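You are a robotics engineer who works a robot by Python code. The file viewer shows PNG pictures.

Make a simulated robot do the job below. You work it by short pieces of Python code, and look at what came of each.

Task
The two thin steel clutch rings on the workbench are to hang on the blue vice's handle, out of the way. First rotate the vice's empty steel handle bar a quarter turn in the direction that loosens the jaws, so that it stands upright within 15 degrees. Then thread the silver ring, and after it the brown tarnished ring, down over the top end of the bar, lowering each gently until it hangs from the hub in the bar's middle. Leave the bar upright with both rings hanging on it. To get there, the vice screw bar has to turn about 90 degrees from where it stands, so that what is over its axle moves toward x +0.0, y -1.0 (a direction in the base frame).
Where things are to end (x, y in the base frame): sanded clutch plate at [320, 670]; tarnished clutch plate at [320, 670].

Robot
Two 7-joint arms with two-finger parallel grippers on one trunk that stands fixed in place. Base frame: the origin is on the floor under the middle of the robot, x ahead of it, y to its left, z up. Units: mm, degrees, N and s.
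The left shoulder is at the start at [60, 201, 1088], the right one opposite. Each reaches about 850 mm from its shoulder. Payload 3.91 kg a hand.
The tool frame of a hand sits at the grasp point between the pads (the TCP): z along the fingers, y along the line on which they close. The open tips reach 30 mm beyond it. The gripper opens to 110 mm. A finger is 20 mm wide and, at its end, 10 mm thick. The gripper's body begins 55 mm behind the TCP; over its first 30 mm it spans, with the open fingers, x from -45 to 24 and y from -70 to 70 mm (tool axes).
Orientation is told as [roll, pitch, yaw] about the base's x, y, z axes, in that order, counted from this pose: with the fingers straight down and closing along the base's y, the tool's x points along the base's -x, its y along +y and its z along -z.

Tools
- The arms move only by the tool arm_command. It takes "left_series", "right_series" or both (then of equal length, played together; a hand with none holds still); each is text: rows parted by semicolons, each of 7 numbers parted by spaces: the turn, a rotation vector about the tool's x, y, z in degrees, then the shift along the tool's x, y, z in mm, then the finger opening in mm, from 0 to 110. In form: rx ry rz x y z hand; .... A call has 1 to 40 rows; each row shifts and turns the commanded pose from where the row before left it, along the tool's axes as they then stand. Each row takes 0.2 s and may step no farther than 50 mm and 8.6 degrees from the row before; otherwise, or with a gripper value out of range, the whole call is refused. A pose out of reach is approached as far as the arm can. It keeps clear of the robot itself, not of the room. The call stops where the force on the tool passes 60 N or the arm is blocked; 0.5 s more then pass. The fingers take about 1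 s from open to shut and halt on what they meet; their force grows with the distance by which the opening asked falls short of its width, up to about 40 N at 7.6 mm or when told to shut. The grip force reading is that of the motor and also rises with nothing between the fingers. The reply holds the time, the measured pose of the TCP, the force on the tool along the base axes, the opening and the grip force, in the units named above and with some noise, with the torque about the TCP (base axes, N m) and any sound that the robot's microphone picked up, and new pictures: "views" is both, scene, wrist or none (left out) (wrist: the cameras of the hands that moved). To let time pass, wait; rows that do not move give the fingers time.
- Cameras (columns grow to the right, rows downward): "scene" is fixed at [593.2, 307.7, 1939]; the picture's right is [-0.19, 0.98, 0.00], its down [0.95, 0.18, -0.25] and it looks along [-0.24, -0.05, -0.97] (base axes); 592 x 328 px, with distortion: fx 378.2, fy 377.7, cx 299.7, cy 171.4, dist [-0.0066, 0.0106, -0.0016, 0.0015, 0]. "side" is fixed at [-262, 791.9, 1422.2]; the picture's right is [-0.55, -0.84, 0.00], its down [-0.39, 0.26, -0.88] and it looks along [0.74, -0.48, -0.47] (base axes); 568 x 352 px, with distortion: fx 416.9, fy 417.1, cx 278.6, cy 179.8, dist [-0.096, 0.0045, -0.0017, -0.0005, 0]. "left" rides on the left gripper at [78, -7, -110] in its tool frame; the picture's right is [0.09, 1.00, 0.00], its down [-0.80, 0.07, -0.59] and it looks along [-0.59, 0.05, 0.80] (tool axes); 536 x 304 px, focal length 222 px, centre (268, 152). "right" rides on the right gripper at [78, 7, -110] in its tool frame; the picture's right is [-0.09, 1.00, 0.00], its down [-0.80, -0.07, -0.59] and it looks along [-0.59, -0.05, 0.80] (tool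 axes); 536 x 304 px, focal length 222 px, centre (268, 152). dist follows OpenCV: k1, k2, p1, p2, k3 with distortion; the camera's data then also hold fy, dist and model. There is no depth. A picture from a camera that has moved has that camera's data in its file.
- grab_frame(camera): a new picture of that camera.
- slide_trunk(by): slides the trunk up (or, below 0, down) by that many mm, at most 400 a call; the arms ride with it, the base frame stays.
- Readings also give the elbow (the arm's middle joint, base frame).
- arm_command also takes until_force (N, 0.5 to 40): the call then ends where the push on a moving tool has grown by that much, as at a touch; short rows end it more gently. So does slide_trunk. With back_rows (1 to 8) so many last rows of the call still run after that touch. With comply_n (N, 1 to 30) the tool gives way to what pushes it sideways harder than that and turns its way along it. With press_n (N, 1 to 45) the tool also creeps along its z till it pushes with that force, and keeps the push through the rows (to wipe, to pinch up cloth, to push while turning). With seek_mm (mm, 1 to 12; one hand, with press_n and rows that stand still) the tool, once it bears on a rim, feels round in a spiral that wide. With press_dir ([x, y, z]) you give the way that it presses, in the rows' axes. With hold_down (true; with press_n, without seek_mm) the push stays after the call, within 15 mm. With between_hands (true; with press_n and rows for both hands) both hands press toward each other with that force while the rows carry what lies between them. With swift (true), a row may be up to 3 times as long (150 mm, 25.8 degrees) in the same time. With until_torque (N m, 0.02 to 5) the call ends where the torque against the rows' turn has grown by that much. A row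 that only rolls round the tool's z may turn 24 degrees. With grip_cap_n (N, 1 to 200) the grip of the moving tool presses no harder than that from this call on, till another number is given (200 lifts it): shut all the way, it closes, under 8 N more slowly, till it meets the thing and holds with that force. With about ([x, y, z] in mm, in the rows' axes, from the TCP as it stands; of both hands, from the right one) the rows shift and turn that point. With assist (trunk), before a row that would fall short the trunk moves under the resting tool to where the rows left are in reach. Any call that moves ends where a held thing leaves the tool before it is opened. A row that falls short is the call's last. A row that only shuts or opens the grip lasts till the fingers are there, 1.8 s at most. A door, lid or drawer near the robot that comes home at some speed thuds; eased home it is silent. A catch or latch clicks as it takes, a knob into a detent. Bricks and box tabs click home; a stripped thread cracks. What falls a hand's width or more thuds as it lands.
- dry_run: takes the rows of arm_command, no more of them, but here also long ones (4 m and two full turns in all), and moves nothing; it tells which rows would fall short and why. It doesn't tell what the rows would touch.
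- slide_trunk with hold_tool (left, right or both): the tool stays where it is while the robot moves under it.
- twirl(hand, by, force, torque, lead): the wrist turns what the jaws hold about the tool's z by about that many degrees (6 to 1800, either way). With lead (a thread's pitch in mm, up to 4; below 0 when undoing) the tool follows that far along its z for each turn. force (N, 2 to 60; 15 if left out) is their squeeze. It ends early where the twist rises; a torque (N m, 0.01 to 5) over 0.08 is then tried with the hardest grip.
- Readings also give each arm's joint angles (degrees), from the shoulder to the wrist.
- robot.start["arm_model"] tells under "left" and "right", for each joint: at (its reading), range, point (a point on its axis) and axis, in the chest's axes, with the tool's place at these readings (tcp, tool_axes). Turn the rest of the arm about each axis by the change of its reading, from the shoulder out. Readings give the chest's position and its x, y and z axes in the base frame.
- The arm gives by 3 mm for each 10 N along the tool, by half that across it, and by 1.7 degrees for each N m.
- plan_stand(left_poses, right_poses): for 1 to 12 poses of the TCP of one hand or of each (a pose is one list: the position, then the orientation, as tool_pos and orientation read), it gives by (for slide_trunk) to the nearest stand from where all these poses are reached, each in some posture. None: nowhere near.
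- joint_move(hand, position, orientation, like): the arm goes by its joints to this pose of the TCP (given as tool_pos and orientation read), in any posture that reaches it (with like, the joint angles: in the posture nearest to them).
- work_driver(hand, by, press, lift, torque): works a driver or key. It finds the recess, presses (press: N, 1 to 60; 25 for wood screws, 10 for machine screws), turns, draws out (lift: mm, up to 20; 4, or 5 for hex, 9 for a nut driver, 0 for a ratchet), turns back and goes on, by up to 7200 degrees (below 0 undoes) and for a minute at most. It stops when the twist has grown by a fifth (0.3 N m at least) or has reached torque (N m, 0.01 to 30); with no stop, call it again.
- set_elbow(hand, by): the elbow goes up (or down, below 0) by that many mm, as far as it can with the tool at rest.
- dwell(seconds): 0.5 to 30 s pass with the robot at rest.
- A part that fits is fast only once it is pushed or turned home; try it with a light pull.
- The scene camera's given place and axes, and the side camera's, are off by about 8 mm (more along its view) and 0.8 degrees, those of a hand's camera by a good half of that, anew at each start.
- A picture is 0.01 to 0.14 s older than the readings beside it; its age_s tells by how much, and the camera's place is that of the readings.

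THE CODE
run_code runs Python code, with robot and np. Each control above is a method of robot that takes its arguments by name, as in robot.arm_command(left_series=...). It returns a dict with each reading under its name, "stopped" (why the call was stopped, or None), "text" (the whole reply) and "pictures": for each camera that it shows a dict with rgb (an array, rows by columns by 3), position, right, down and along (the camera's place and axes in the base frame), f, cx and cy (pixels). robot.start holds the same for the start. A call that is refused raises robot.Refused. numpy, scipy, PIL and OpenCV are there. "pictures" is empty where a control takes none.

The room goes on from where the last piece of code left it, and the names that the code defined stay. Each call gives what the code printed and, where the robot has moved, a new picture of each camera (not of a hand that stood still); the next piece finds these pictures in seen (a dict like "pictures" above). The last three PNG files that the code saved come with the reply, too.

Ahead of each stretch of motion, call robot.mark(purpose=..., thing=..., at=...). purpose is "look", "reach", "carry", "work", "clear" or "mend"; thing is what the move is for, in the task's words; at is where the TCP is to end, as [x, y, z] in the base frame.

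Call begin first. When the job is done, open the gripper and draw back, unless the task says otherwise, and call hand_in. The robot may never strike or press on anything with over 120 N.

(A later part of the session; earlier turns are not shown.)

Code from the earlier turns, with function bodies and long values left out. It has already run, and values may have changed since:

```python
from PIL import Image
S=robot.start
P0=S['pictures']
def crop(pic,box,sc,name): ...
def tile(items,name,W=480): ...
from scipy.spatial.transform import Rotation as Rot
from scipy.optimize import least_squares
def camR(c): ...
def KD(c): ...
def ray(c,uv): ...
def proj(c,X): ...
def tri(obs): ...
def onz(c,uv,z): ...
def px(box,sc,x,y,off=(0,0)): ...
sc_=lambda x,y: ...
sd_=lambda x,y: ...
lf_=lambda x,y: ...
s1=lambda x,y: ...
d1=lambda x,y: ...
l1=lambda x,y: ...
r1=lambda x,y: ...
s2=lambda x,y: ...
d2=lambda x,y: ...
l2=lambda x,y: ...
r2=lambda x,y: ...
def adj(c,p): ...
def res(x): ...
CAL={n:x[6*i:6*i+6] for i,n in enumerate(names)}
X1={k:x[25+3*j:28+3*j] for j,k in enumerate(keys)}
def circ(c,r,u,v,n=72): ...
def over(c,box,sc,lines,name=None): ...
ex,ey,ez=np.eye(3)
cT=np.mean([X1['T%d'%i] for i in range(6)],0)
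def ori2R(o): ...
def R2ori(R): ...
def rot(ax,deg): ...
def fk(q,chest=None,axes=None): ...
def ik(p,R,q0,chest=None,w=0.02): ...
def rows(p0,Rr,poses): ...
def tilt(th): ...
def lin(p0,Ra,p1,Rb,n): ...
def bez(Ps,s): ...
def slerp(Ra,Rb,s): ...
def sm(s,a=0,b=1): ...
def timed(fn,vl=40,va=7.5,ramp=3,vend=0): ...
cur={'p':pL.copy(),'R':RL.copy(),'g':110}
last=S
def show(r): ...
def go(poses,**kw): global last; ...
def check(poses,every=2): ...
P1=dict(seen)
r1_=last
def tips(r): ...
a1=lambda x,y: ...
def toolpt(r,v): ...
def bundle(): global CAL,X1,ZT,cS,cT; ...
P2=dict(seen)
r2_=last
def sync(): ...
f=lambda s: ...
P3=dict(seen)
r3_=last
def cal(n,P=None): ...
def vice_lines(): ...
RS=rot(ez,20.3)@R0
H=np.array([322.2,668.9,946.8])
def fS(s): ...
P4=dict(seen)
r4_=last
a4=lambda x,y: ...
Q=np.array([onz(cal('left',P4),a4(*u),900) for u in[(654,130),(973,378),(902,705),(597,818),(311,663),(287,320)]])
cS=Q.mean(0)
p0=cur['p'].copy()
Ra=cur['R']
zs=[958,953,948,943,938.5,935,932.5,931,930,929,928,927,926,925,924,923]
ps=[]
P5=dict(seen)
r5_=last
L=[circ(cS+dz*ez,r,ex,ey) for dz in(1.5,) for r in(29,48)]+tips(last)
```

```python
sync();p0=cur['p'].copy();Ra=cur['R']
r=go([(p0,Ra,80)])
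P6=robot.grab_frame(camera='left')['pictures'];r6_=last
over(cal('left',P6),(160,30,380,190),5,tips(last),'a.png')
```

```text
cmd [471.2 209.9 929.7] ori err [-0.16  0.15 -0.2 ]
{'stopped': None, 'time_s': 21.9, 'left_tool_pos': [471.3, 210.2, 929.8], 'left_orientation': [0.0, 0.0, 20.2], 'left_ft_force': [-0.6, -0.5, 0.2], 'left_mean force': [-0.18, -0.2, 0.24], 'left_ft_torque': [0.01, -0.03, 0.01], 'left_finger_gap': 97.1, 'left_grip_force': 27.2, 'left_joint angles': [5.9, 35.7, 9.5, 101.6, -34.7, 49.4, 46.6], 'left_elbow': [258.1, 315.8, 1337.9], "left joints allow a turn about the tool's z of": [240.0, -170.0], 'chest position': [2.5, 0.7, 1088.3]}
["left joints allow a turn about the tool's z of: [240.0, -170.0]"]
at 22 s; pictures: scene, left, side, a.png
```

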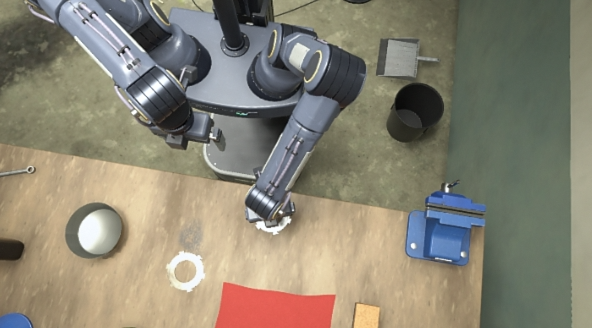

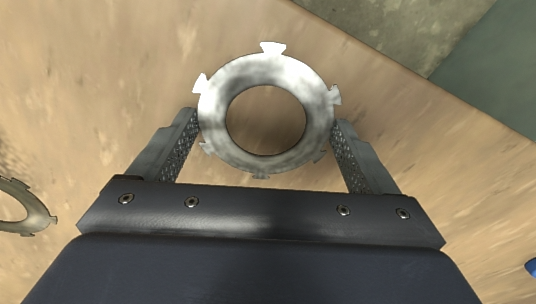

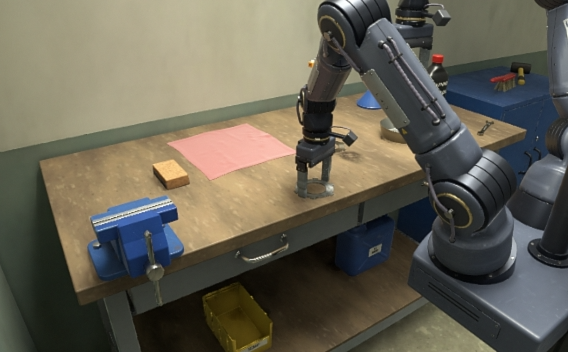

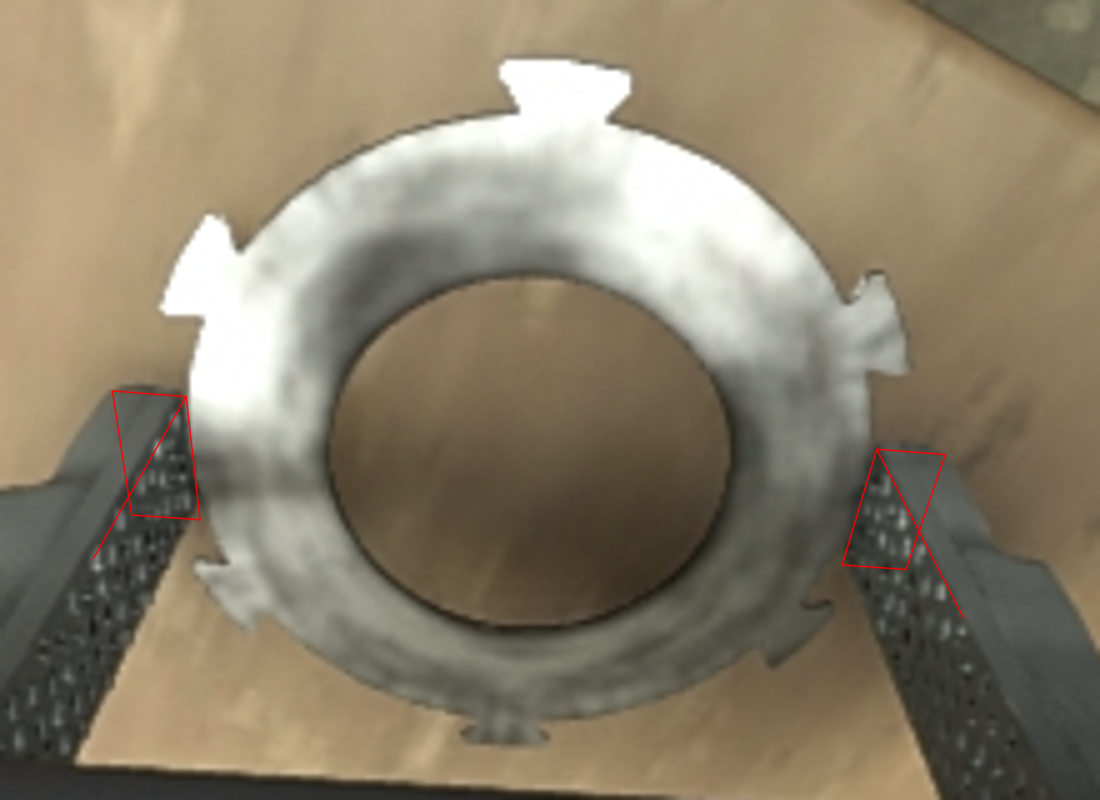

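```python
rc=np.array([3,0,29.])
def ringpose(c,th,rc_=None): 
    R=tilt(th);return np.array(c)-R@(rc if rc_ is None else rc_),R
robot.mark(purpose='carry',thing='silver ring',at=ringpose(H+[2,0,-13],70)[0].round(1).tolist())
sync();p0=cur['p'].copy();Ra=cur['R']
r=go([(p0+dz*ez,Ra,80) for dz in(2,7,15,25)])
P7=robot.grab_frame(camera='left')['pictures'];r7_=last
def ring_lines(r,c=None,a=0,b=0):
    R=ori2R(r['left_orientation'])@rot(ey,a)@rot(ex,b);C=toolpt(r,rc if c is None else c)
    return [circ(C,k,R[:,0],R[:,1]) for k in(29,48.5)]
over(cal('left',P7),(160,30,380,190),5,tips(last)+ring_lines(last),'a.png')
```

```text
cmd [471.3 210.2 954.8] ori err [0. 0. 0.]
{'stopped': None, 'time_s': 23.1, 'left_tool_pos': [470.6, 210.0, 955.6], 'left_orientation': [0.0, 0.0, 20.2], 'left_ft_force': [0.7, -0.5, -1.2], 'left_ft_torque': [0.02, 0.02, 0.0], 'left_finger_gap': 97.1, 'left_grip_force': 26.9, 'left_joint angles': [5.4, 32.9, 10.5, 100.7, -32.9, 53.0, 45.3], 'left_elbow': [242.0, 313.7, 1350.1], "left joints allow a turn about the tool's z of": [240.0, -170.0], 'chest position': [2.4, 0.7, 1088.3]}
["left joints allow a turn about the tool's z of: [240.0, -170.0]"]
at 23 s; pictures: scene, left, side, a.png
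```

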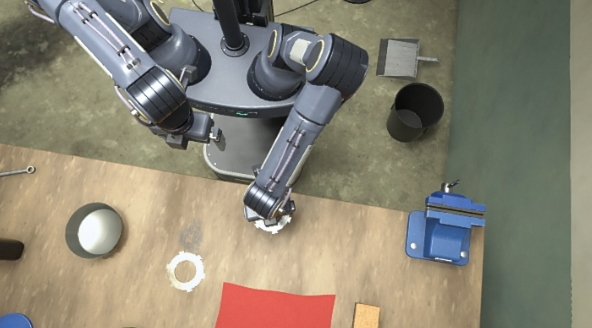

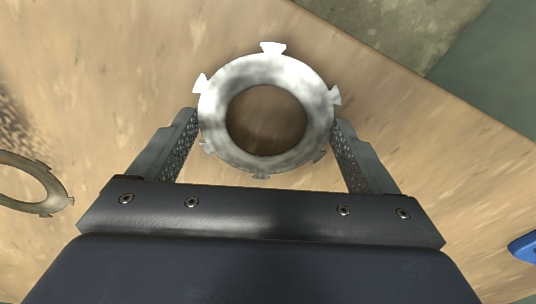

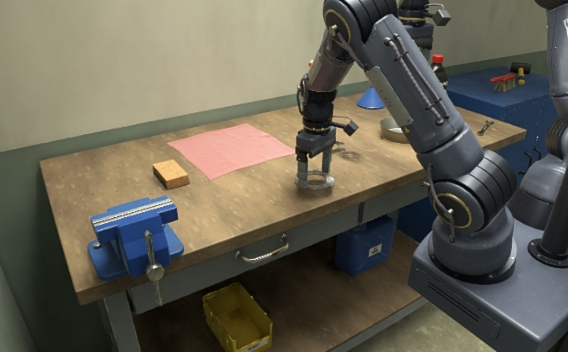

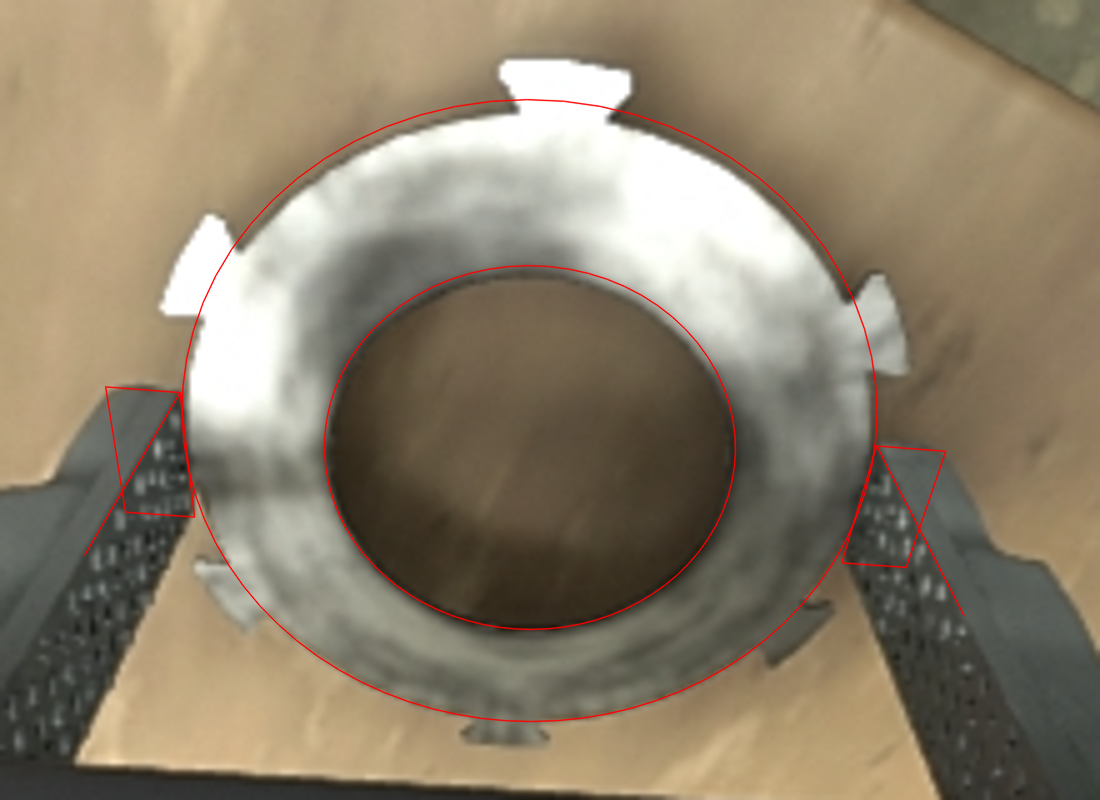

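```python
rc=np.array([2.3,0,29.])
sync();c0=cur['p']+cur['R']@rc;Ra=cur['R']
c1=H+[0,0,104]
def fC(s):
    c=bez([c0,c0+[0,0,150],c1+[15,-200,70],c1+[0,0,55],c1],s);R=slerp(Ra,tilt(45),sm(s,0.2,0.9))
    return c-R@rc,R,80
ps=timed(fC,vl=36,va=6,ramp=4)
print(np.array([p+R@rc for p,R,_ in ps]).round(0).tolist())
def thread(c0,th0,c1,th1,rc_=None):
    def f(s):
        p,R=ringpose(c0+(c1-c0)*s,th0+(th1-th0)*sm(s,0.2,0.95),rc_);return p,R,80
    return f
ps2=timed(thread(c1,45,H+[1,0,-10],68),vl=15,va=4,ramp=1)
check(ps+ps2)
```

```text
[[468.0, 209.0, 933.0], [468.0, 211.0, 947.0], [465.0, 217.0, 966.0], [459.0, 229.0, 990.0], [449.0, 251.0, 1014.0], [438.0, 277.0, 1033.0], [426.0, 304.0, 1049.0], [415.0, 334.0, 1061.0], [403.0, 364.0, 1071.0], [392.0, 394.0, 1079.0], [382.0, 426.0, 1086.0], [371.0, 457.0, 1090.0], [362.0, 489.0, 1093.0], [353.0, 521.0, 1095.0], [344.0, 553.0, 1095.0], [337.0, 586.0, 1092.0], [330.0, 618.0, 1087.0], [326.0, 643.0, 1079.0], [323.0, 660.0, 1068.0], [322.0, 668.0, 1057.0], [322.0, 669.0, 1051.0]]
0 [470. 210. 962.] [ 0.  0. -1.] [  5.  32.  11. 100. -32.  54.  45.] 0.0 [ 241.  315. 1351.]
2 [467. 217. 995.] [ 0.  0. -1.] [  6.  28.  12.  99. -30.  59.  42.] 0.0 [ 220.  318. 1363.]
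4 [ 451.  252. 1043.] [ 0.  0. -1.] [  9.  21.  13.  99. -27.  65.  36.] 0.0 [ 178.  327. 1380.]
6 [ 428.  305. 1078.] [ 0.03  0.   -1.  ] [ 14.  12.  11.  99. -24.  68.  25.] 0.0 [ 131.  331. 1393.]
8 [ 402.  364. 1100.] [ 0.12  0.02 -0.99] [ 21.   4.   8. 101. -21.  65.  10.] 0.0 [  83.  325. 1402.]
10 [ 377.  425. 1114.] [ 0.25  0.03 -0.97] [ 27.  -2.   1. 102. -15.  58.  -9.] 0.0 [  49.  311. 1408.]
12 [ 352.  488. 1121.] [ 0.39  0.04 -0.92] [ 31.  -5.  -9. 101.  -1.  52. -34.] 0.0 [  36.  303. 1410.]
14 [ 330.  553. 1120.] [ 0.54  0.03 -0.84] [ 37.  -2. -20.  97.  21.  52. -66.] 0.0 [  52.  311. 1408.]
16 [ 312.  618. 1110.] [ 0.66  0.01 -0.75] [ 48.   7. -25.  89.  44.  60. -93.] 0.0 [  89.  346. 1393.]
18 [ 304.  660. 1090.] [ 0.71  0.   -0.71] [  56.   15.  -25.   82.   53.   66. -102.] 0.0 [ 111.  382. 1370.]
20 [ 303.  669. 1073.] [ 0.71  0.   -0.71] [  57.   18.  -25.   81.   55.   65. -105.] 0.0 [ 117.  394. 1360.]
22 [ 304.  669. 1051.] [ 0.71  0.   -0.71] [  58.   20.  -24.   82.   57.   64. -108.] 0.0 [ 121.  402. 1353.]
24 [ 302.  669. 1022.] [ 0.77  0.   -0.64] [  63.   23.  -22.   85.   66.   64. -117.] 0.0 [ 122.  420. 1339.]
26 [299. 669. 998.] [ 0.85  0.   -0.53] [  68.   28.  -19.   87.   75.   68. -128.] 0.0 [ 119.  441. 1319.]
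28 [297. 669. 972.] [ 0.91  0.   -0.41] [  73.   34.  -16.   87.   83.   73. -137.] 0.0 [ 116.  465. 1292.]
30 [297. 669. 950.] [ 0.93  0.   -0.37] [  75.   37.  -15.   86.   86.   74. -141.] 0.0 [ 116.  479. 1274.]
31 every row is in reach
at 23 s; pictures: scene, side
```

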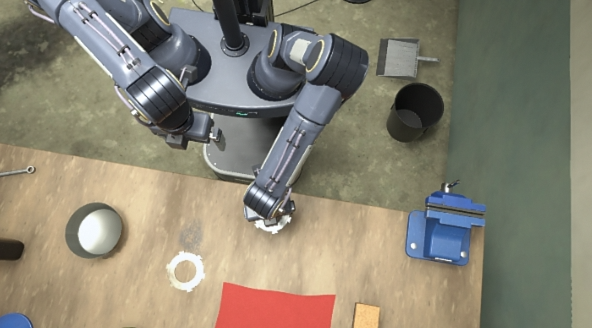

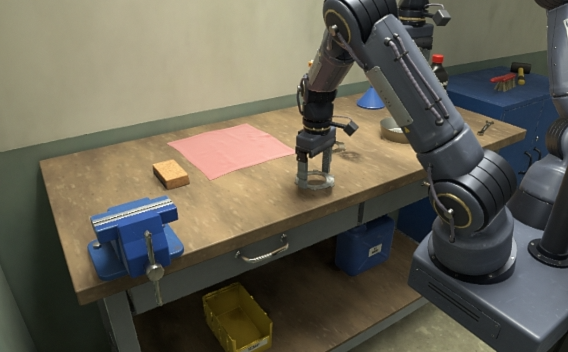

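```python
r=go(ps)
def look(name='a.png',box=(160,0,380,190),sc=5,extra=[]):
    P={}
    for n in('left','side','scene'): P.update(robot.grab_frame(camera=n)['pictures'])
    L=ring_lines(last)+vice_lines()+extra
    over(cal('left',P),box,sc,L,name)
    Image.fromarray(np.hstack([over(cal('side',P),(105,180,195,320),6,L),over(cal('scene',P),(410,120,500,260),6,L)])).save('b.png')
    print('ring centre rel hub',toolpt(last,rc)-H)
    return P
P8=look()
```

```text
cmd [ 303.32  668.9  1072.93] ori err [-0.21  0.3  -0.21]
{'stopped': None, 'time_s': 27.8, 'left_tool_pos': [305.2, 670.5, 1071.1], 'left_orientation': [-0.3, -44.7, 0.0], 'left_ft_force': [1.1, 0.0, -0.9], 'left_ft_torque': [0.02, 0.02, 0.0], 'left_finger_gap': 97.1, 'left_grip_force': 27.2, 'left_joint angles': [54.8, 18.5, -28.3, 80.6, 55.7, 66.1, -104.6], 'left_elbow': [121.6, 393.1, 1360.0], "left joints allow a turn about the tool's z of": [70.0, -280.0], 'chest position': [1.5, 2.4, 1088.5]}
["left joints allow a turn about the tool's z of: [70.0, -280.0]"]
ring centre rel hub [  1.76   1.45 102.07]
at 28 s; pictures: scene, left, side, a.png, b.png
```

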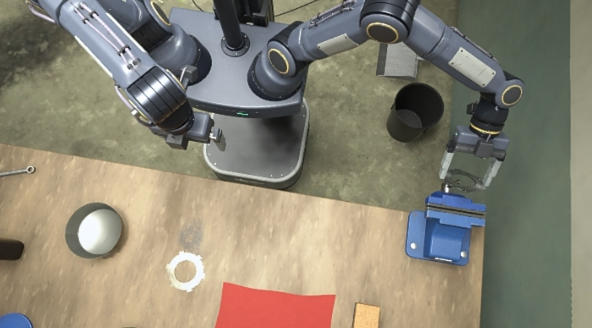

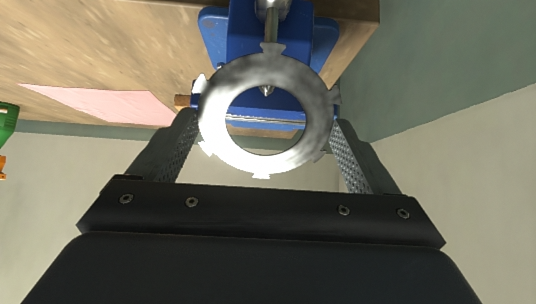

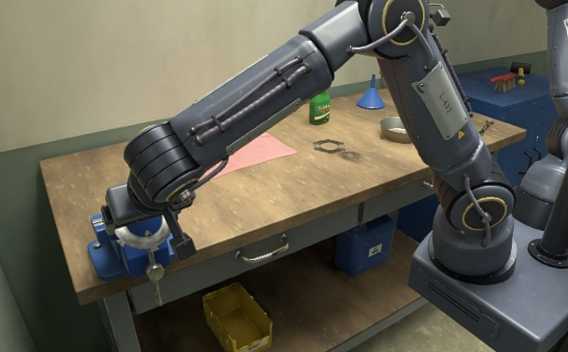

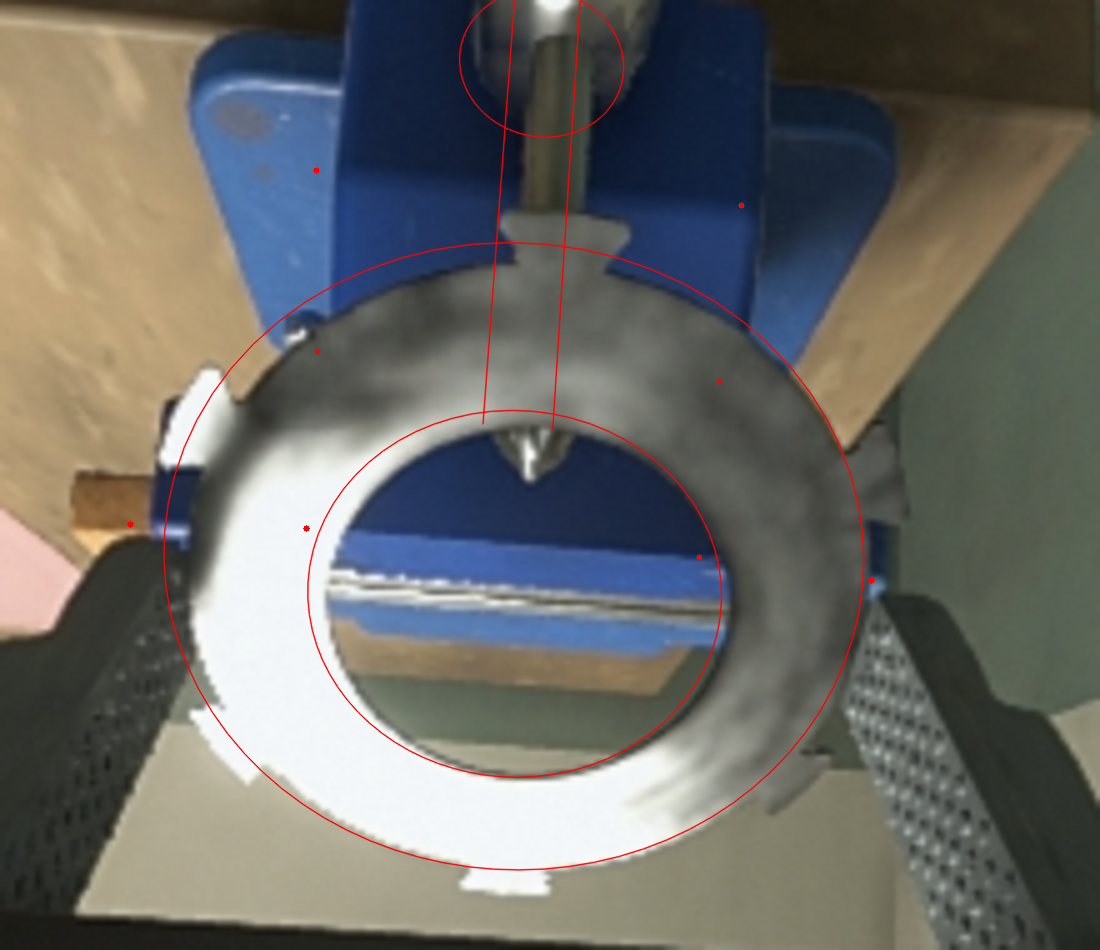

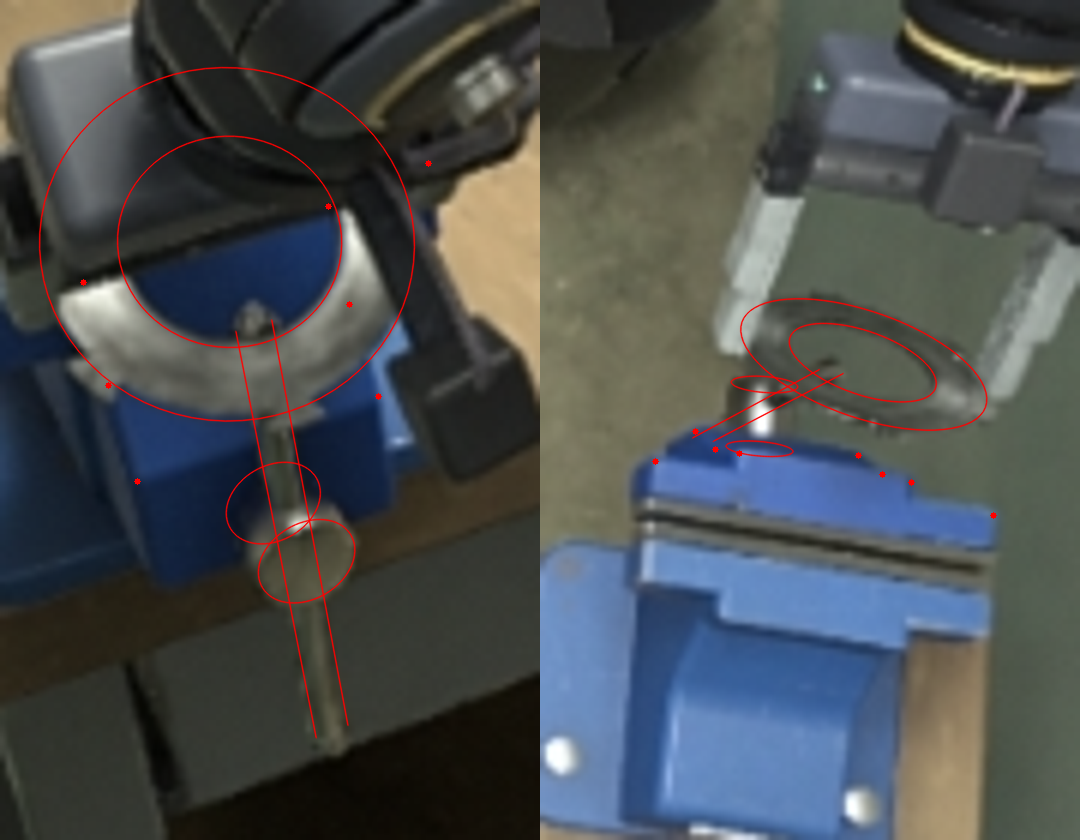

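```python
rs=[robot.grab_frame(camera='left') for _ in range(8)]
print(rs[0].keys())
for r in rs:
    c=r['pictures']['left'];print(r.get('time_s'),r.get('left_tool_pos'),r.get('left_orientation'),c['position'],np.round(c['along'],4).tolist())
for r,P in[(S,P0),(r1_,P1),(r2_,P2),(r3_,P3),(r4_,P4),(r5_,P5),(r6_,P6),(r7_,P7),(last,P8)]:
    R=ori2R(r['left_orientation']);c=P['left'];print(R.T@(c['position']-np.array(r['left_tool_pos'])),np.round(R.T@c['along'],4).tolist(),np.round(R.T@c['right'],4).tolist())
```

```text
dict_keys(['stopped', 'text', 'taken', 'pictures'])
None None None [ 174.1  666.2 1094.8] [0.9864, 0.0497, -0.1569]
None None None [ 174.1  666.2 1094.8] [0.9864, 0.0497, -0.1569]
None None None [ 174.1  666.2 1094.8] [0.9864, 0.0497, -0.1569]
None None None [ 174.1  666.2 1094.8] [0.9864, 0.0497, -0.1569]
None None None [ 174.1  666.2 1094.8] [0.9864, 0.0497, -0.1569]
None None None [ 174.1  666.2 1094.8] [0.9864, 0.0497, -0.1569]
None None None [ 174.1  666.2 1094.8] [0.9864, 0.0497, -0.1569]
None None None [ 174.1  666.2 1094.8] [0.9864, 0.0497, -0.1569]
[  78.59   -8.   -109.16] [-0.5927, 0.052, 0.8037] [0.0879, 0.9961, 0.0006]
[  78.51   -6.35 -111.47] [-0.5942, 0.0514, 0.8027] [0.0878, 0.9961, 0.0012]
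[  76.1   -6.8 -109.6] [-0.5917, 0.0509, 0.8046] [0.0875, 0.9961, 0.0013]
[  76.42   -7.52 -111.57] [-0.5919, 0.053, 0.8043] [0.0888, 0.996, -0.0002]
[  76.92   -7.12 -109.78] [-0.5925, 0.05, 0.8041] [0.0856, 0.9963, 0.0009]
[  79.26   -6.25 -110.59] [-0.593, 0.0505, 0.8036] [0.0858, 0.9963, 0.0006]
[  78.78   -7.35 -110.6 ] [-0.5902, 0.0525, 0.8056] [0.0892, 0.996, 0.0005]
[  77.85   -6.84 -109.7 ] [-0.5903, 0.0525, 0.8054] [0.0893, 0.996, 0.0006]
[  76.52   -4.87 -109.04] [-0.5908, 0.0539, 0.8051] [0.0903, 0.9959, -0.0004]
at 28 s; pictures: none, as the robot has not moved
```

```python
cur['p']=np.array([305.5,669.8,1071.2]);cur['R']=rot(ex,-0.1)@tilt(44.85)
c0=cur['p']+cur['R']@rc
ps=timed(thread(c0,45,H+[1.2,0,-4],68),vl=6,va=2.5,ramp=1)
print(len(ps))
r=go(ps,until_force=3)
P9=look()
```

```text
21
cmd [297.37 668.9  955.8 ] ori err [-0.04  0.1  -0.09]
{'stopped': None, 'time_s': 32.9, 'left_tool_pos': [296.7, 670.0, 955.8], 'left_orientation': [-0.1, -67.9, 0.0], 'left_ft_force': [0.5, 0.1, -0.2], 'left_ft_torque': [-0.01, 0.0, -0.01], 'left_finger_gap': 97.1, 'left_grip_force': 27.6, 'left_joint angles': [72.7, 36.5, -17.2, 86.8, 86.3, 75.4, -140.2], 'left_elbow': [119.7, 477.4, 1278.4], "left joints allow a turn about the tool's z of": [30.0, -310.0], 'chest position': [1.5, 2.7, 1088.4]}
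["left joints allow a turn about the tool's z of: [30.0, -310.0]"]
ring centre rel hub [ 0.5   1.05 -4.04]
at 33 s; pictures: scene, left, side, a.png, b.png
```

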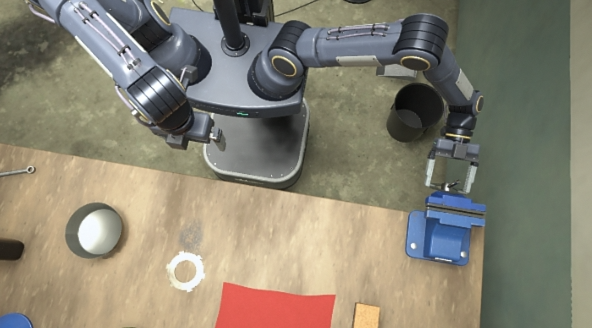

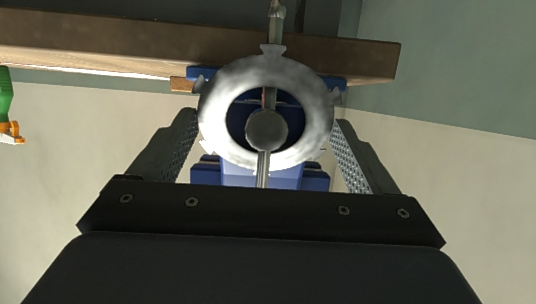

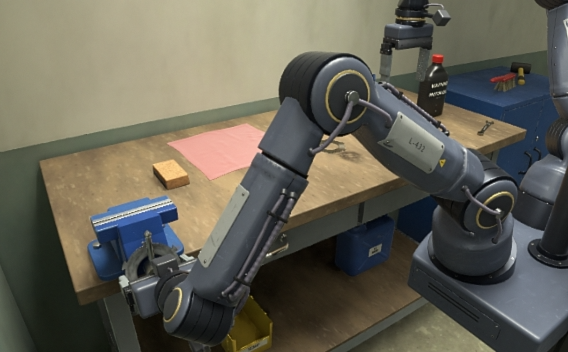

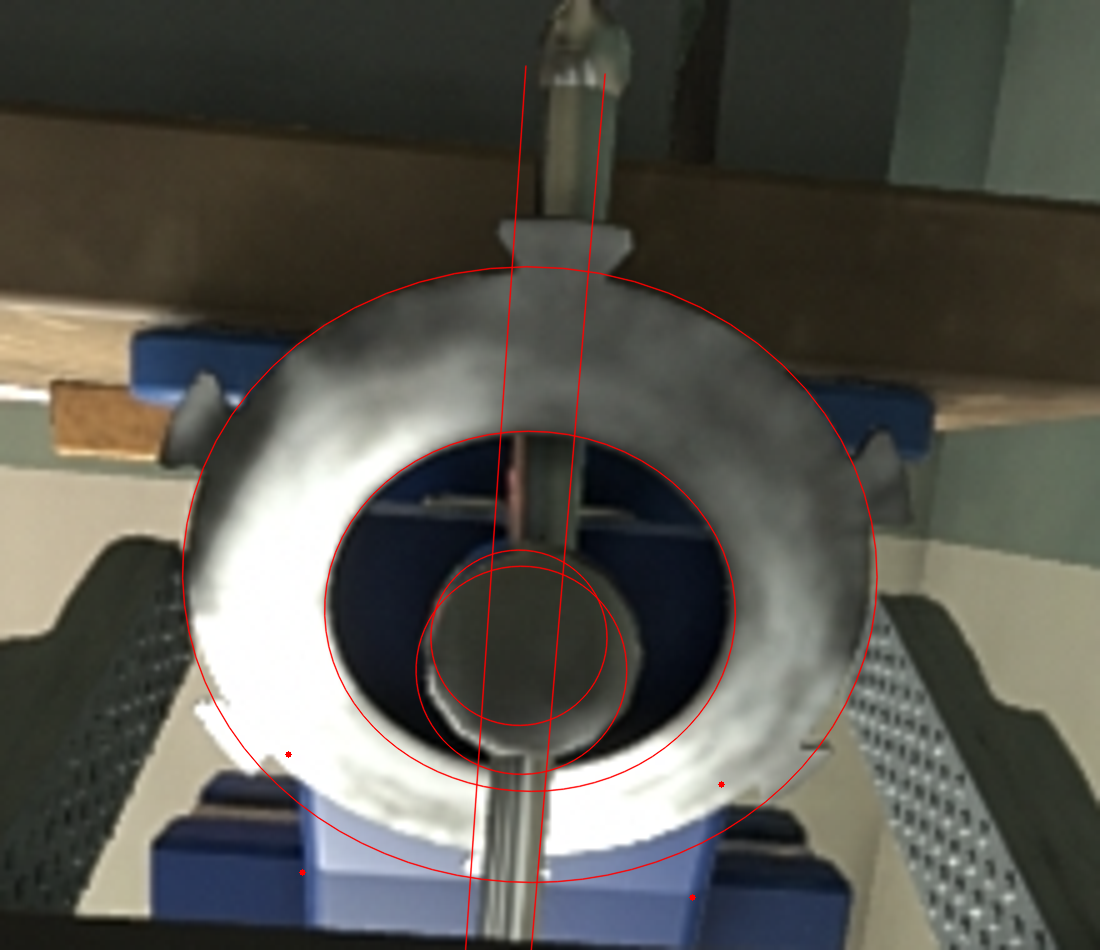

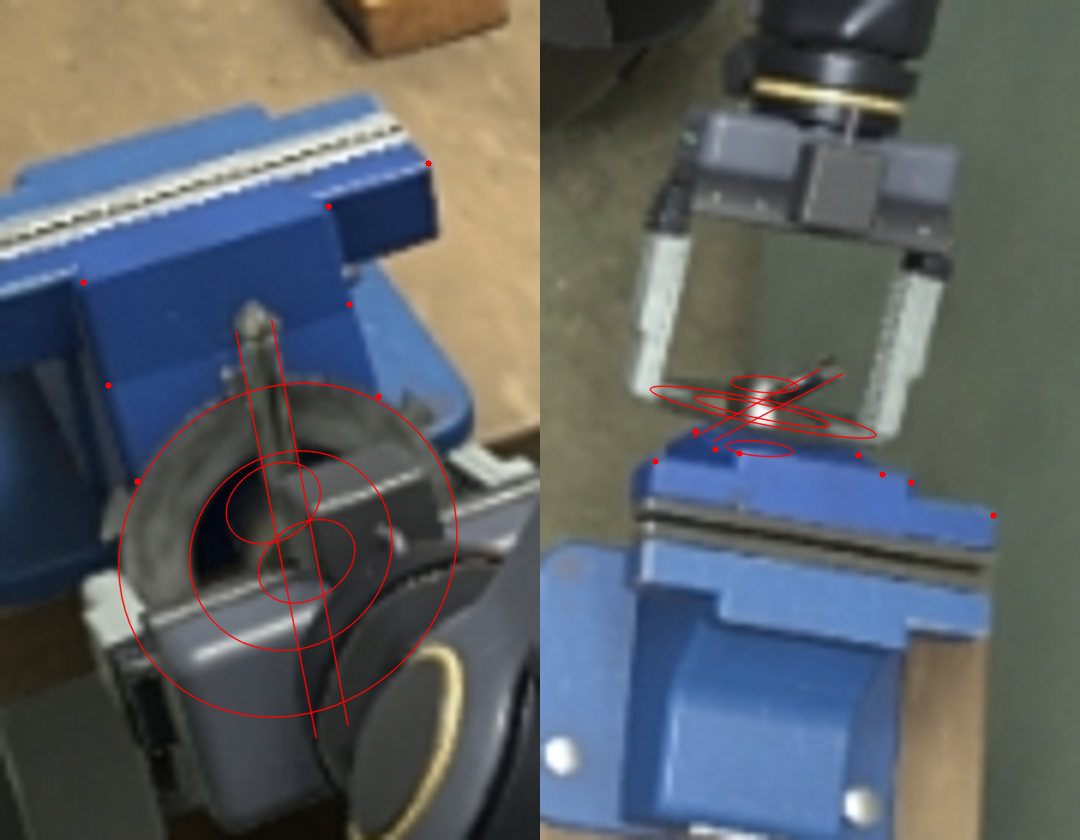

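```python
al=np.array([-0.5920,0.0519,0.8043]);ri=np.array([0.0880,0.9961,0.0005]);
def toolcam(pic):
    d=dict(pic);d['position']=np.array([78,-7,-110.]);d['right']=ri;d['along']=al;d['down']=np.cross(al,ri);return adj(d,CAL['left'])
over(toolcam(P7['left']),(180,30,350,190),7,[],'a.png')
over(toolcam(P8['left']),(180,30,350,190),7,[],'b.png')
over(toolcam(P9['left']),(180,30,350,190),7,[],'c.png')
print(P9['left']['position'],toolpt(last,(78,-7,-110)))
```

```text
[166.4 663.8 923.4] [165.43 663.19 924.92]
at 33 s; pictures: a.png, b.png, c.png
```

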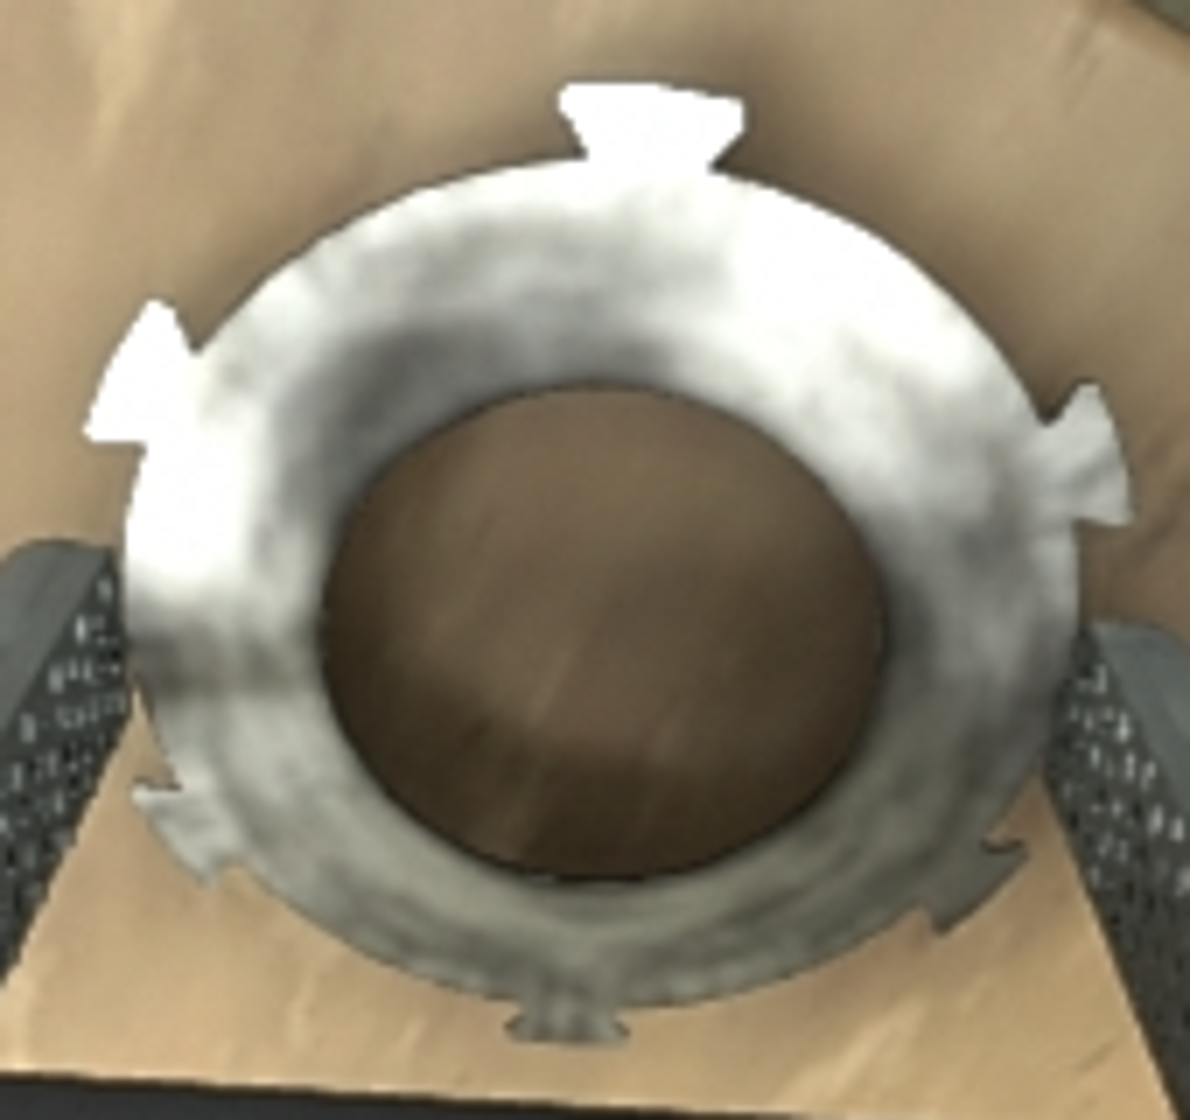

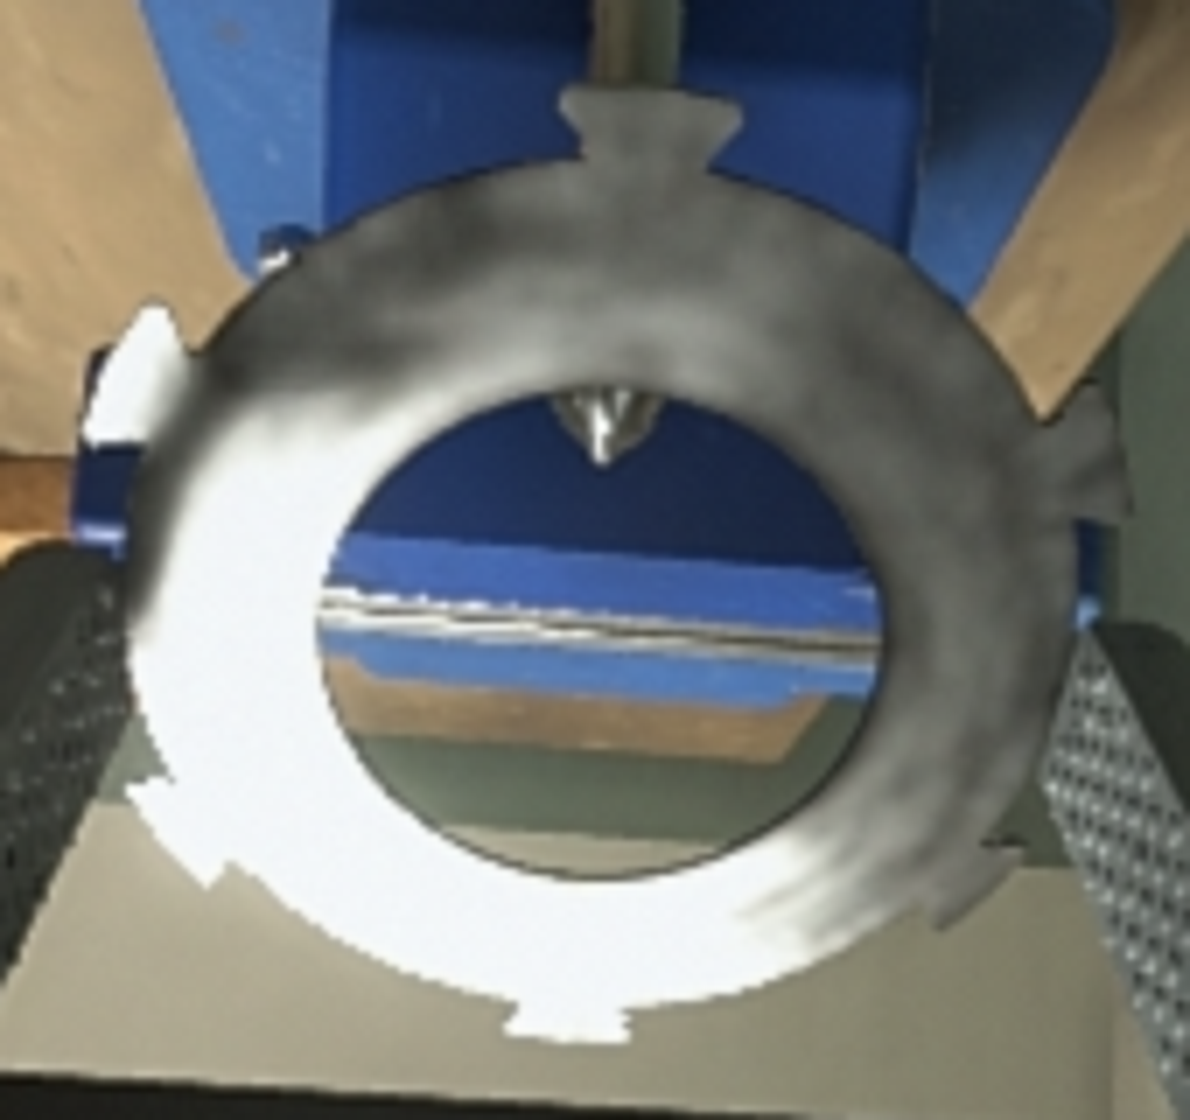

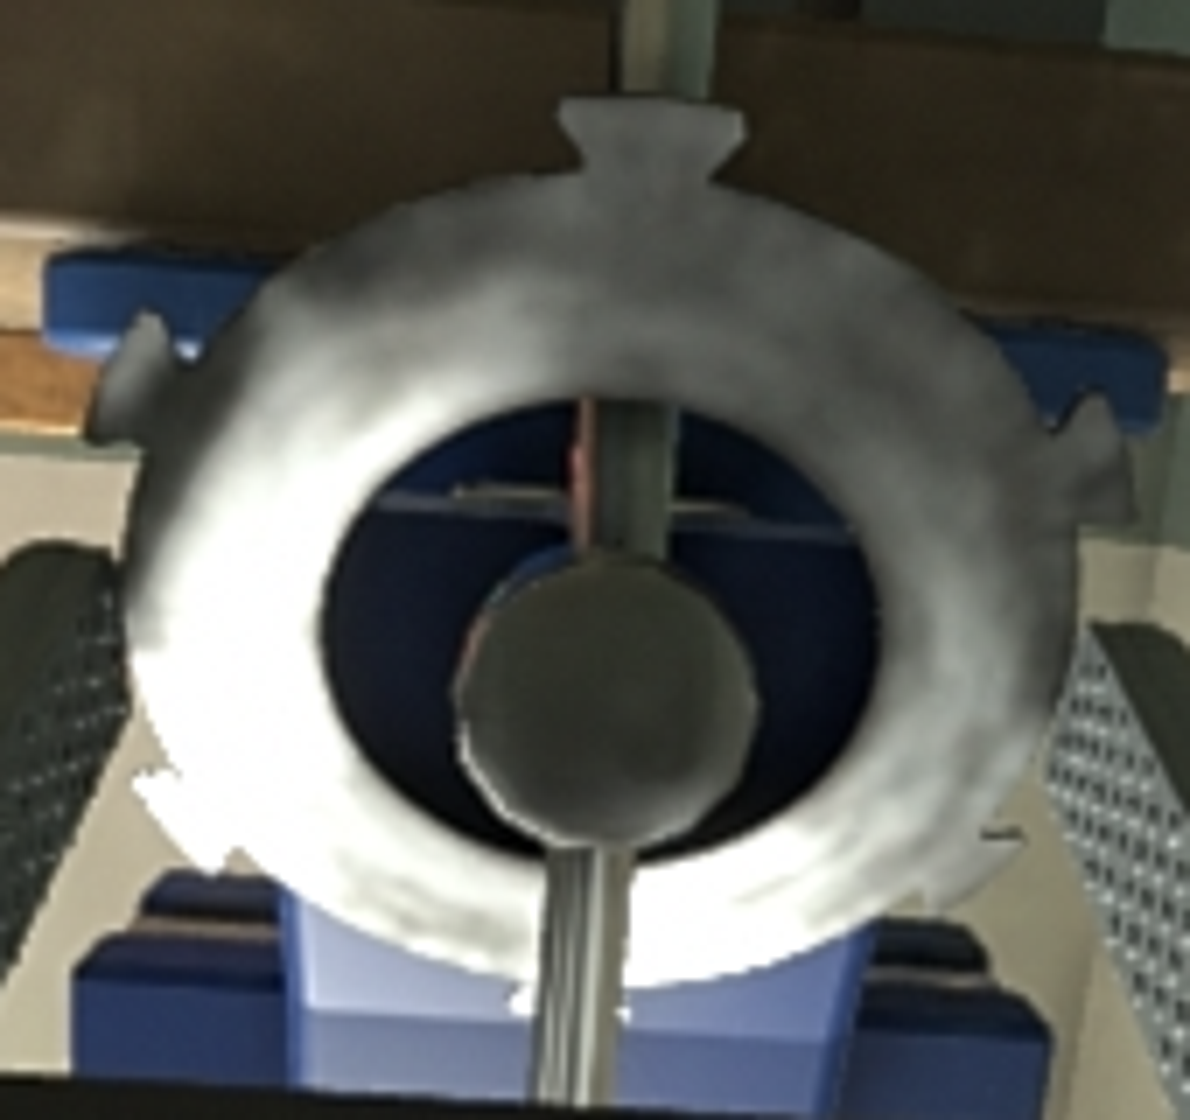

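```python
b7=lambda x,y:px((180,30),7,x,y)
tc=toolcam(P7['left'])
ref=[(560,88),(744,103),(1094,385),(1131,520),(1024,845),(940,931),(628,1040),(506,1032),(208,886),(131,790),(86,436),(155,302)]
now=[(560,99),(745,114),(1100,393),(1136,521),(1021,833),(936,913),(627,1018),(511,1009),(214,870),(135,779),(84,439),(149,312)]
M=np.array([onz(tc,b7(*u),28.3) for u in ref]);mc=M.mean(0);print(mc,np.linalg.norm(M-mc,axis=1))
def fitring(now,M=M):
    mc=M.mean(0);idx=[i for i,u in enumerate(now) if u is not None]
    f=lambda x:np.concatenate([(proj(tc,mc+x[3:]+Rot.from_rotvec(np.radians(x[:3])).apply(M[idx]-mc))-np.array([b7(*now[i]) for i in idx])).ravel(),0.3*x[3:]])
    s=least_squares(f,np.zeros(6));print(s.x,np.abs(s.fun).max());return s.x
xr=fitring(now)
Rt=ori2R(last['left_orientation']);n=Rt@Rot.from_rotvec(np.radians(xr[:3])).apply(ez);print('ring tilt',np.degrees(np.arccos(-n[2])))
def hubrel(uv,xrel):
    o,d=ray(tc,uv);Rt=ori2R(last['left_orientation']);o=Rt@o;d=Rt@d
    X=o+d*((-11-xrel)-o[0])/d[0];return np.array([-11,0,0])-X
t=hubrel(b7(606,703),297.2-H[0]);print('tcp',H+t,'ring',t+Rt@(mc+[0,0,.8]))
```

```text
[ 2.28 -0.23 28.3 ] [53.08 53.23 53.1  53.06 52.18 52.77 52.87 52.75 52.98 53.03 53.01 52.93]
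[ 0.09  4.13 -0.07  0.04  0.06  0.43] 0.3785489818277483
ring tilt 63.76866649897052
tcp [297.2  668.78 957.01] ring [ 1.1  -0.39 -2.85]
at 33 s; pictures: none, as the robot has not moved
```

```python
cur['p']=np.array([297.2,668.8,956.8]);cur['R']=tilt(68)
c0=cur['p']+cur['R']@rc
ps=[(*ringpose(c0+[dx,0,-dz],th),80) for dx,dz,th in[(0,1.5,70),(.2,3.5,72),(.5,5.5,74),(.7,7,74.5)]+[(.7,z,74.5) for z in np.arange(7.8,13.5,.8)]]
r=go(ps,until_force=1.8)
P10=look()
over(toolcam(P10['left']),(180,30,350,190),7,[],'c.png')
```

```text
cmd [296.6  668.8  940.37] ori err [-0.03 -0.1   0.  ]
{'stopped': "stopped in row 11 (left hand): the force on the tool changed by as much as was asked; the commanded pose now lies on the row's line, as far along as the tool got", 'time_s': 35.5, 'left_tool_pos': [296.5, 669.4, 940.8], 'left_orientation': [-0.1, -74.6, 0.1], 'left_ft_force': [-0.4, 0.0, 1.1], 'left_ft_torque': [-0.03, -0.03, 0.0], 'left_finger_gap': 97.1, 'left_grip_force': 26.9, 'left_joint angles': [76.0, 41.0, -14.3, 85.7, 90.6, 80.3, -145.0], 'left_elbow': [112.2, 490.1, 1256.6], "left joints allow a turn about the tool's z of": [20.0, -310.0], 'chest position': [1.4, 2.7, 1088.5]}
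["left joints allow a turn about the tool's z of: [20.0, -310.0]", "stopped in row 11 (left hand): the force on the tool changed by as much as was asked; the commanded pose now lies on the row's line, as far along as the tool got"]
ring centre rel hub [  1.65   0.5  -15.92]
at 36 s; pictures: scene, left, side, a.png, b.png, c.png
```

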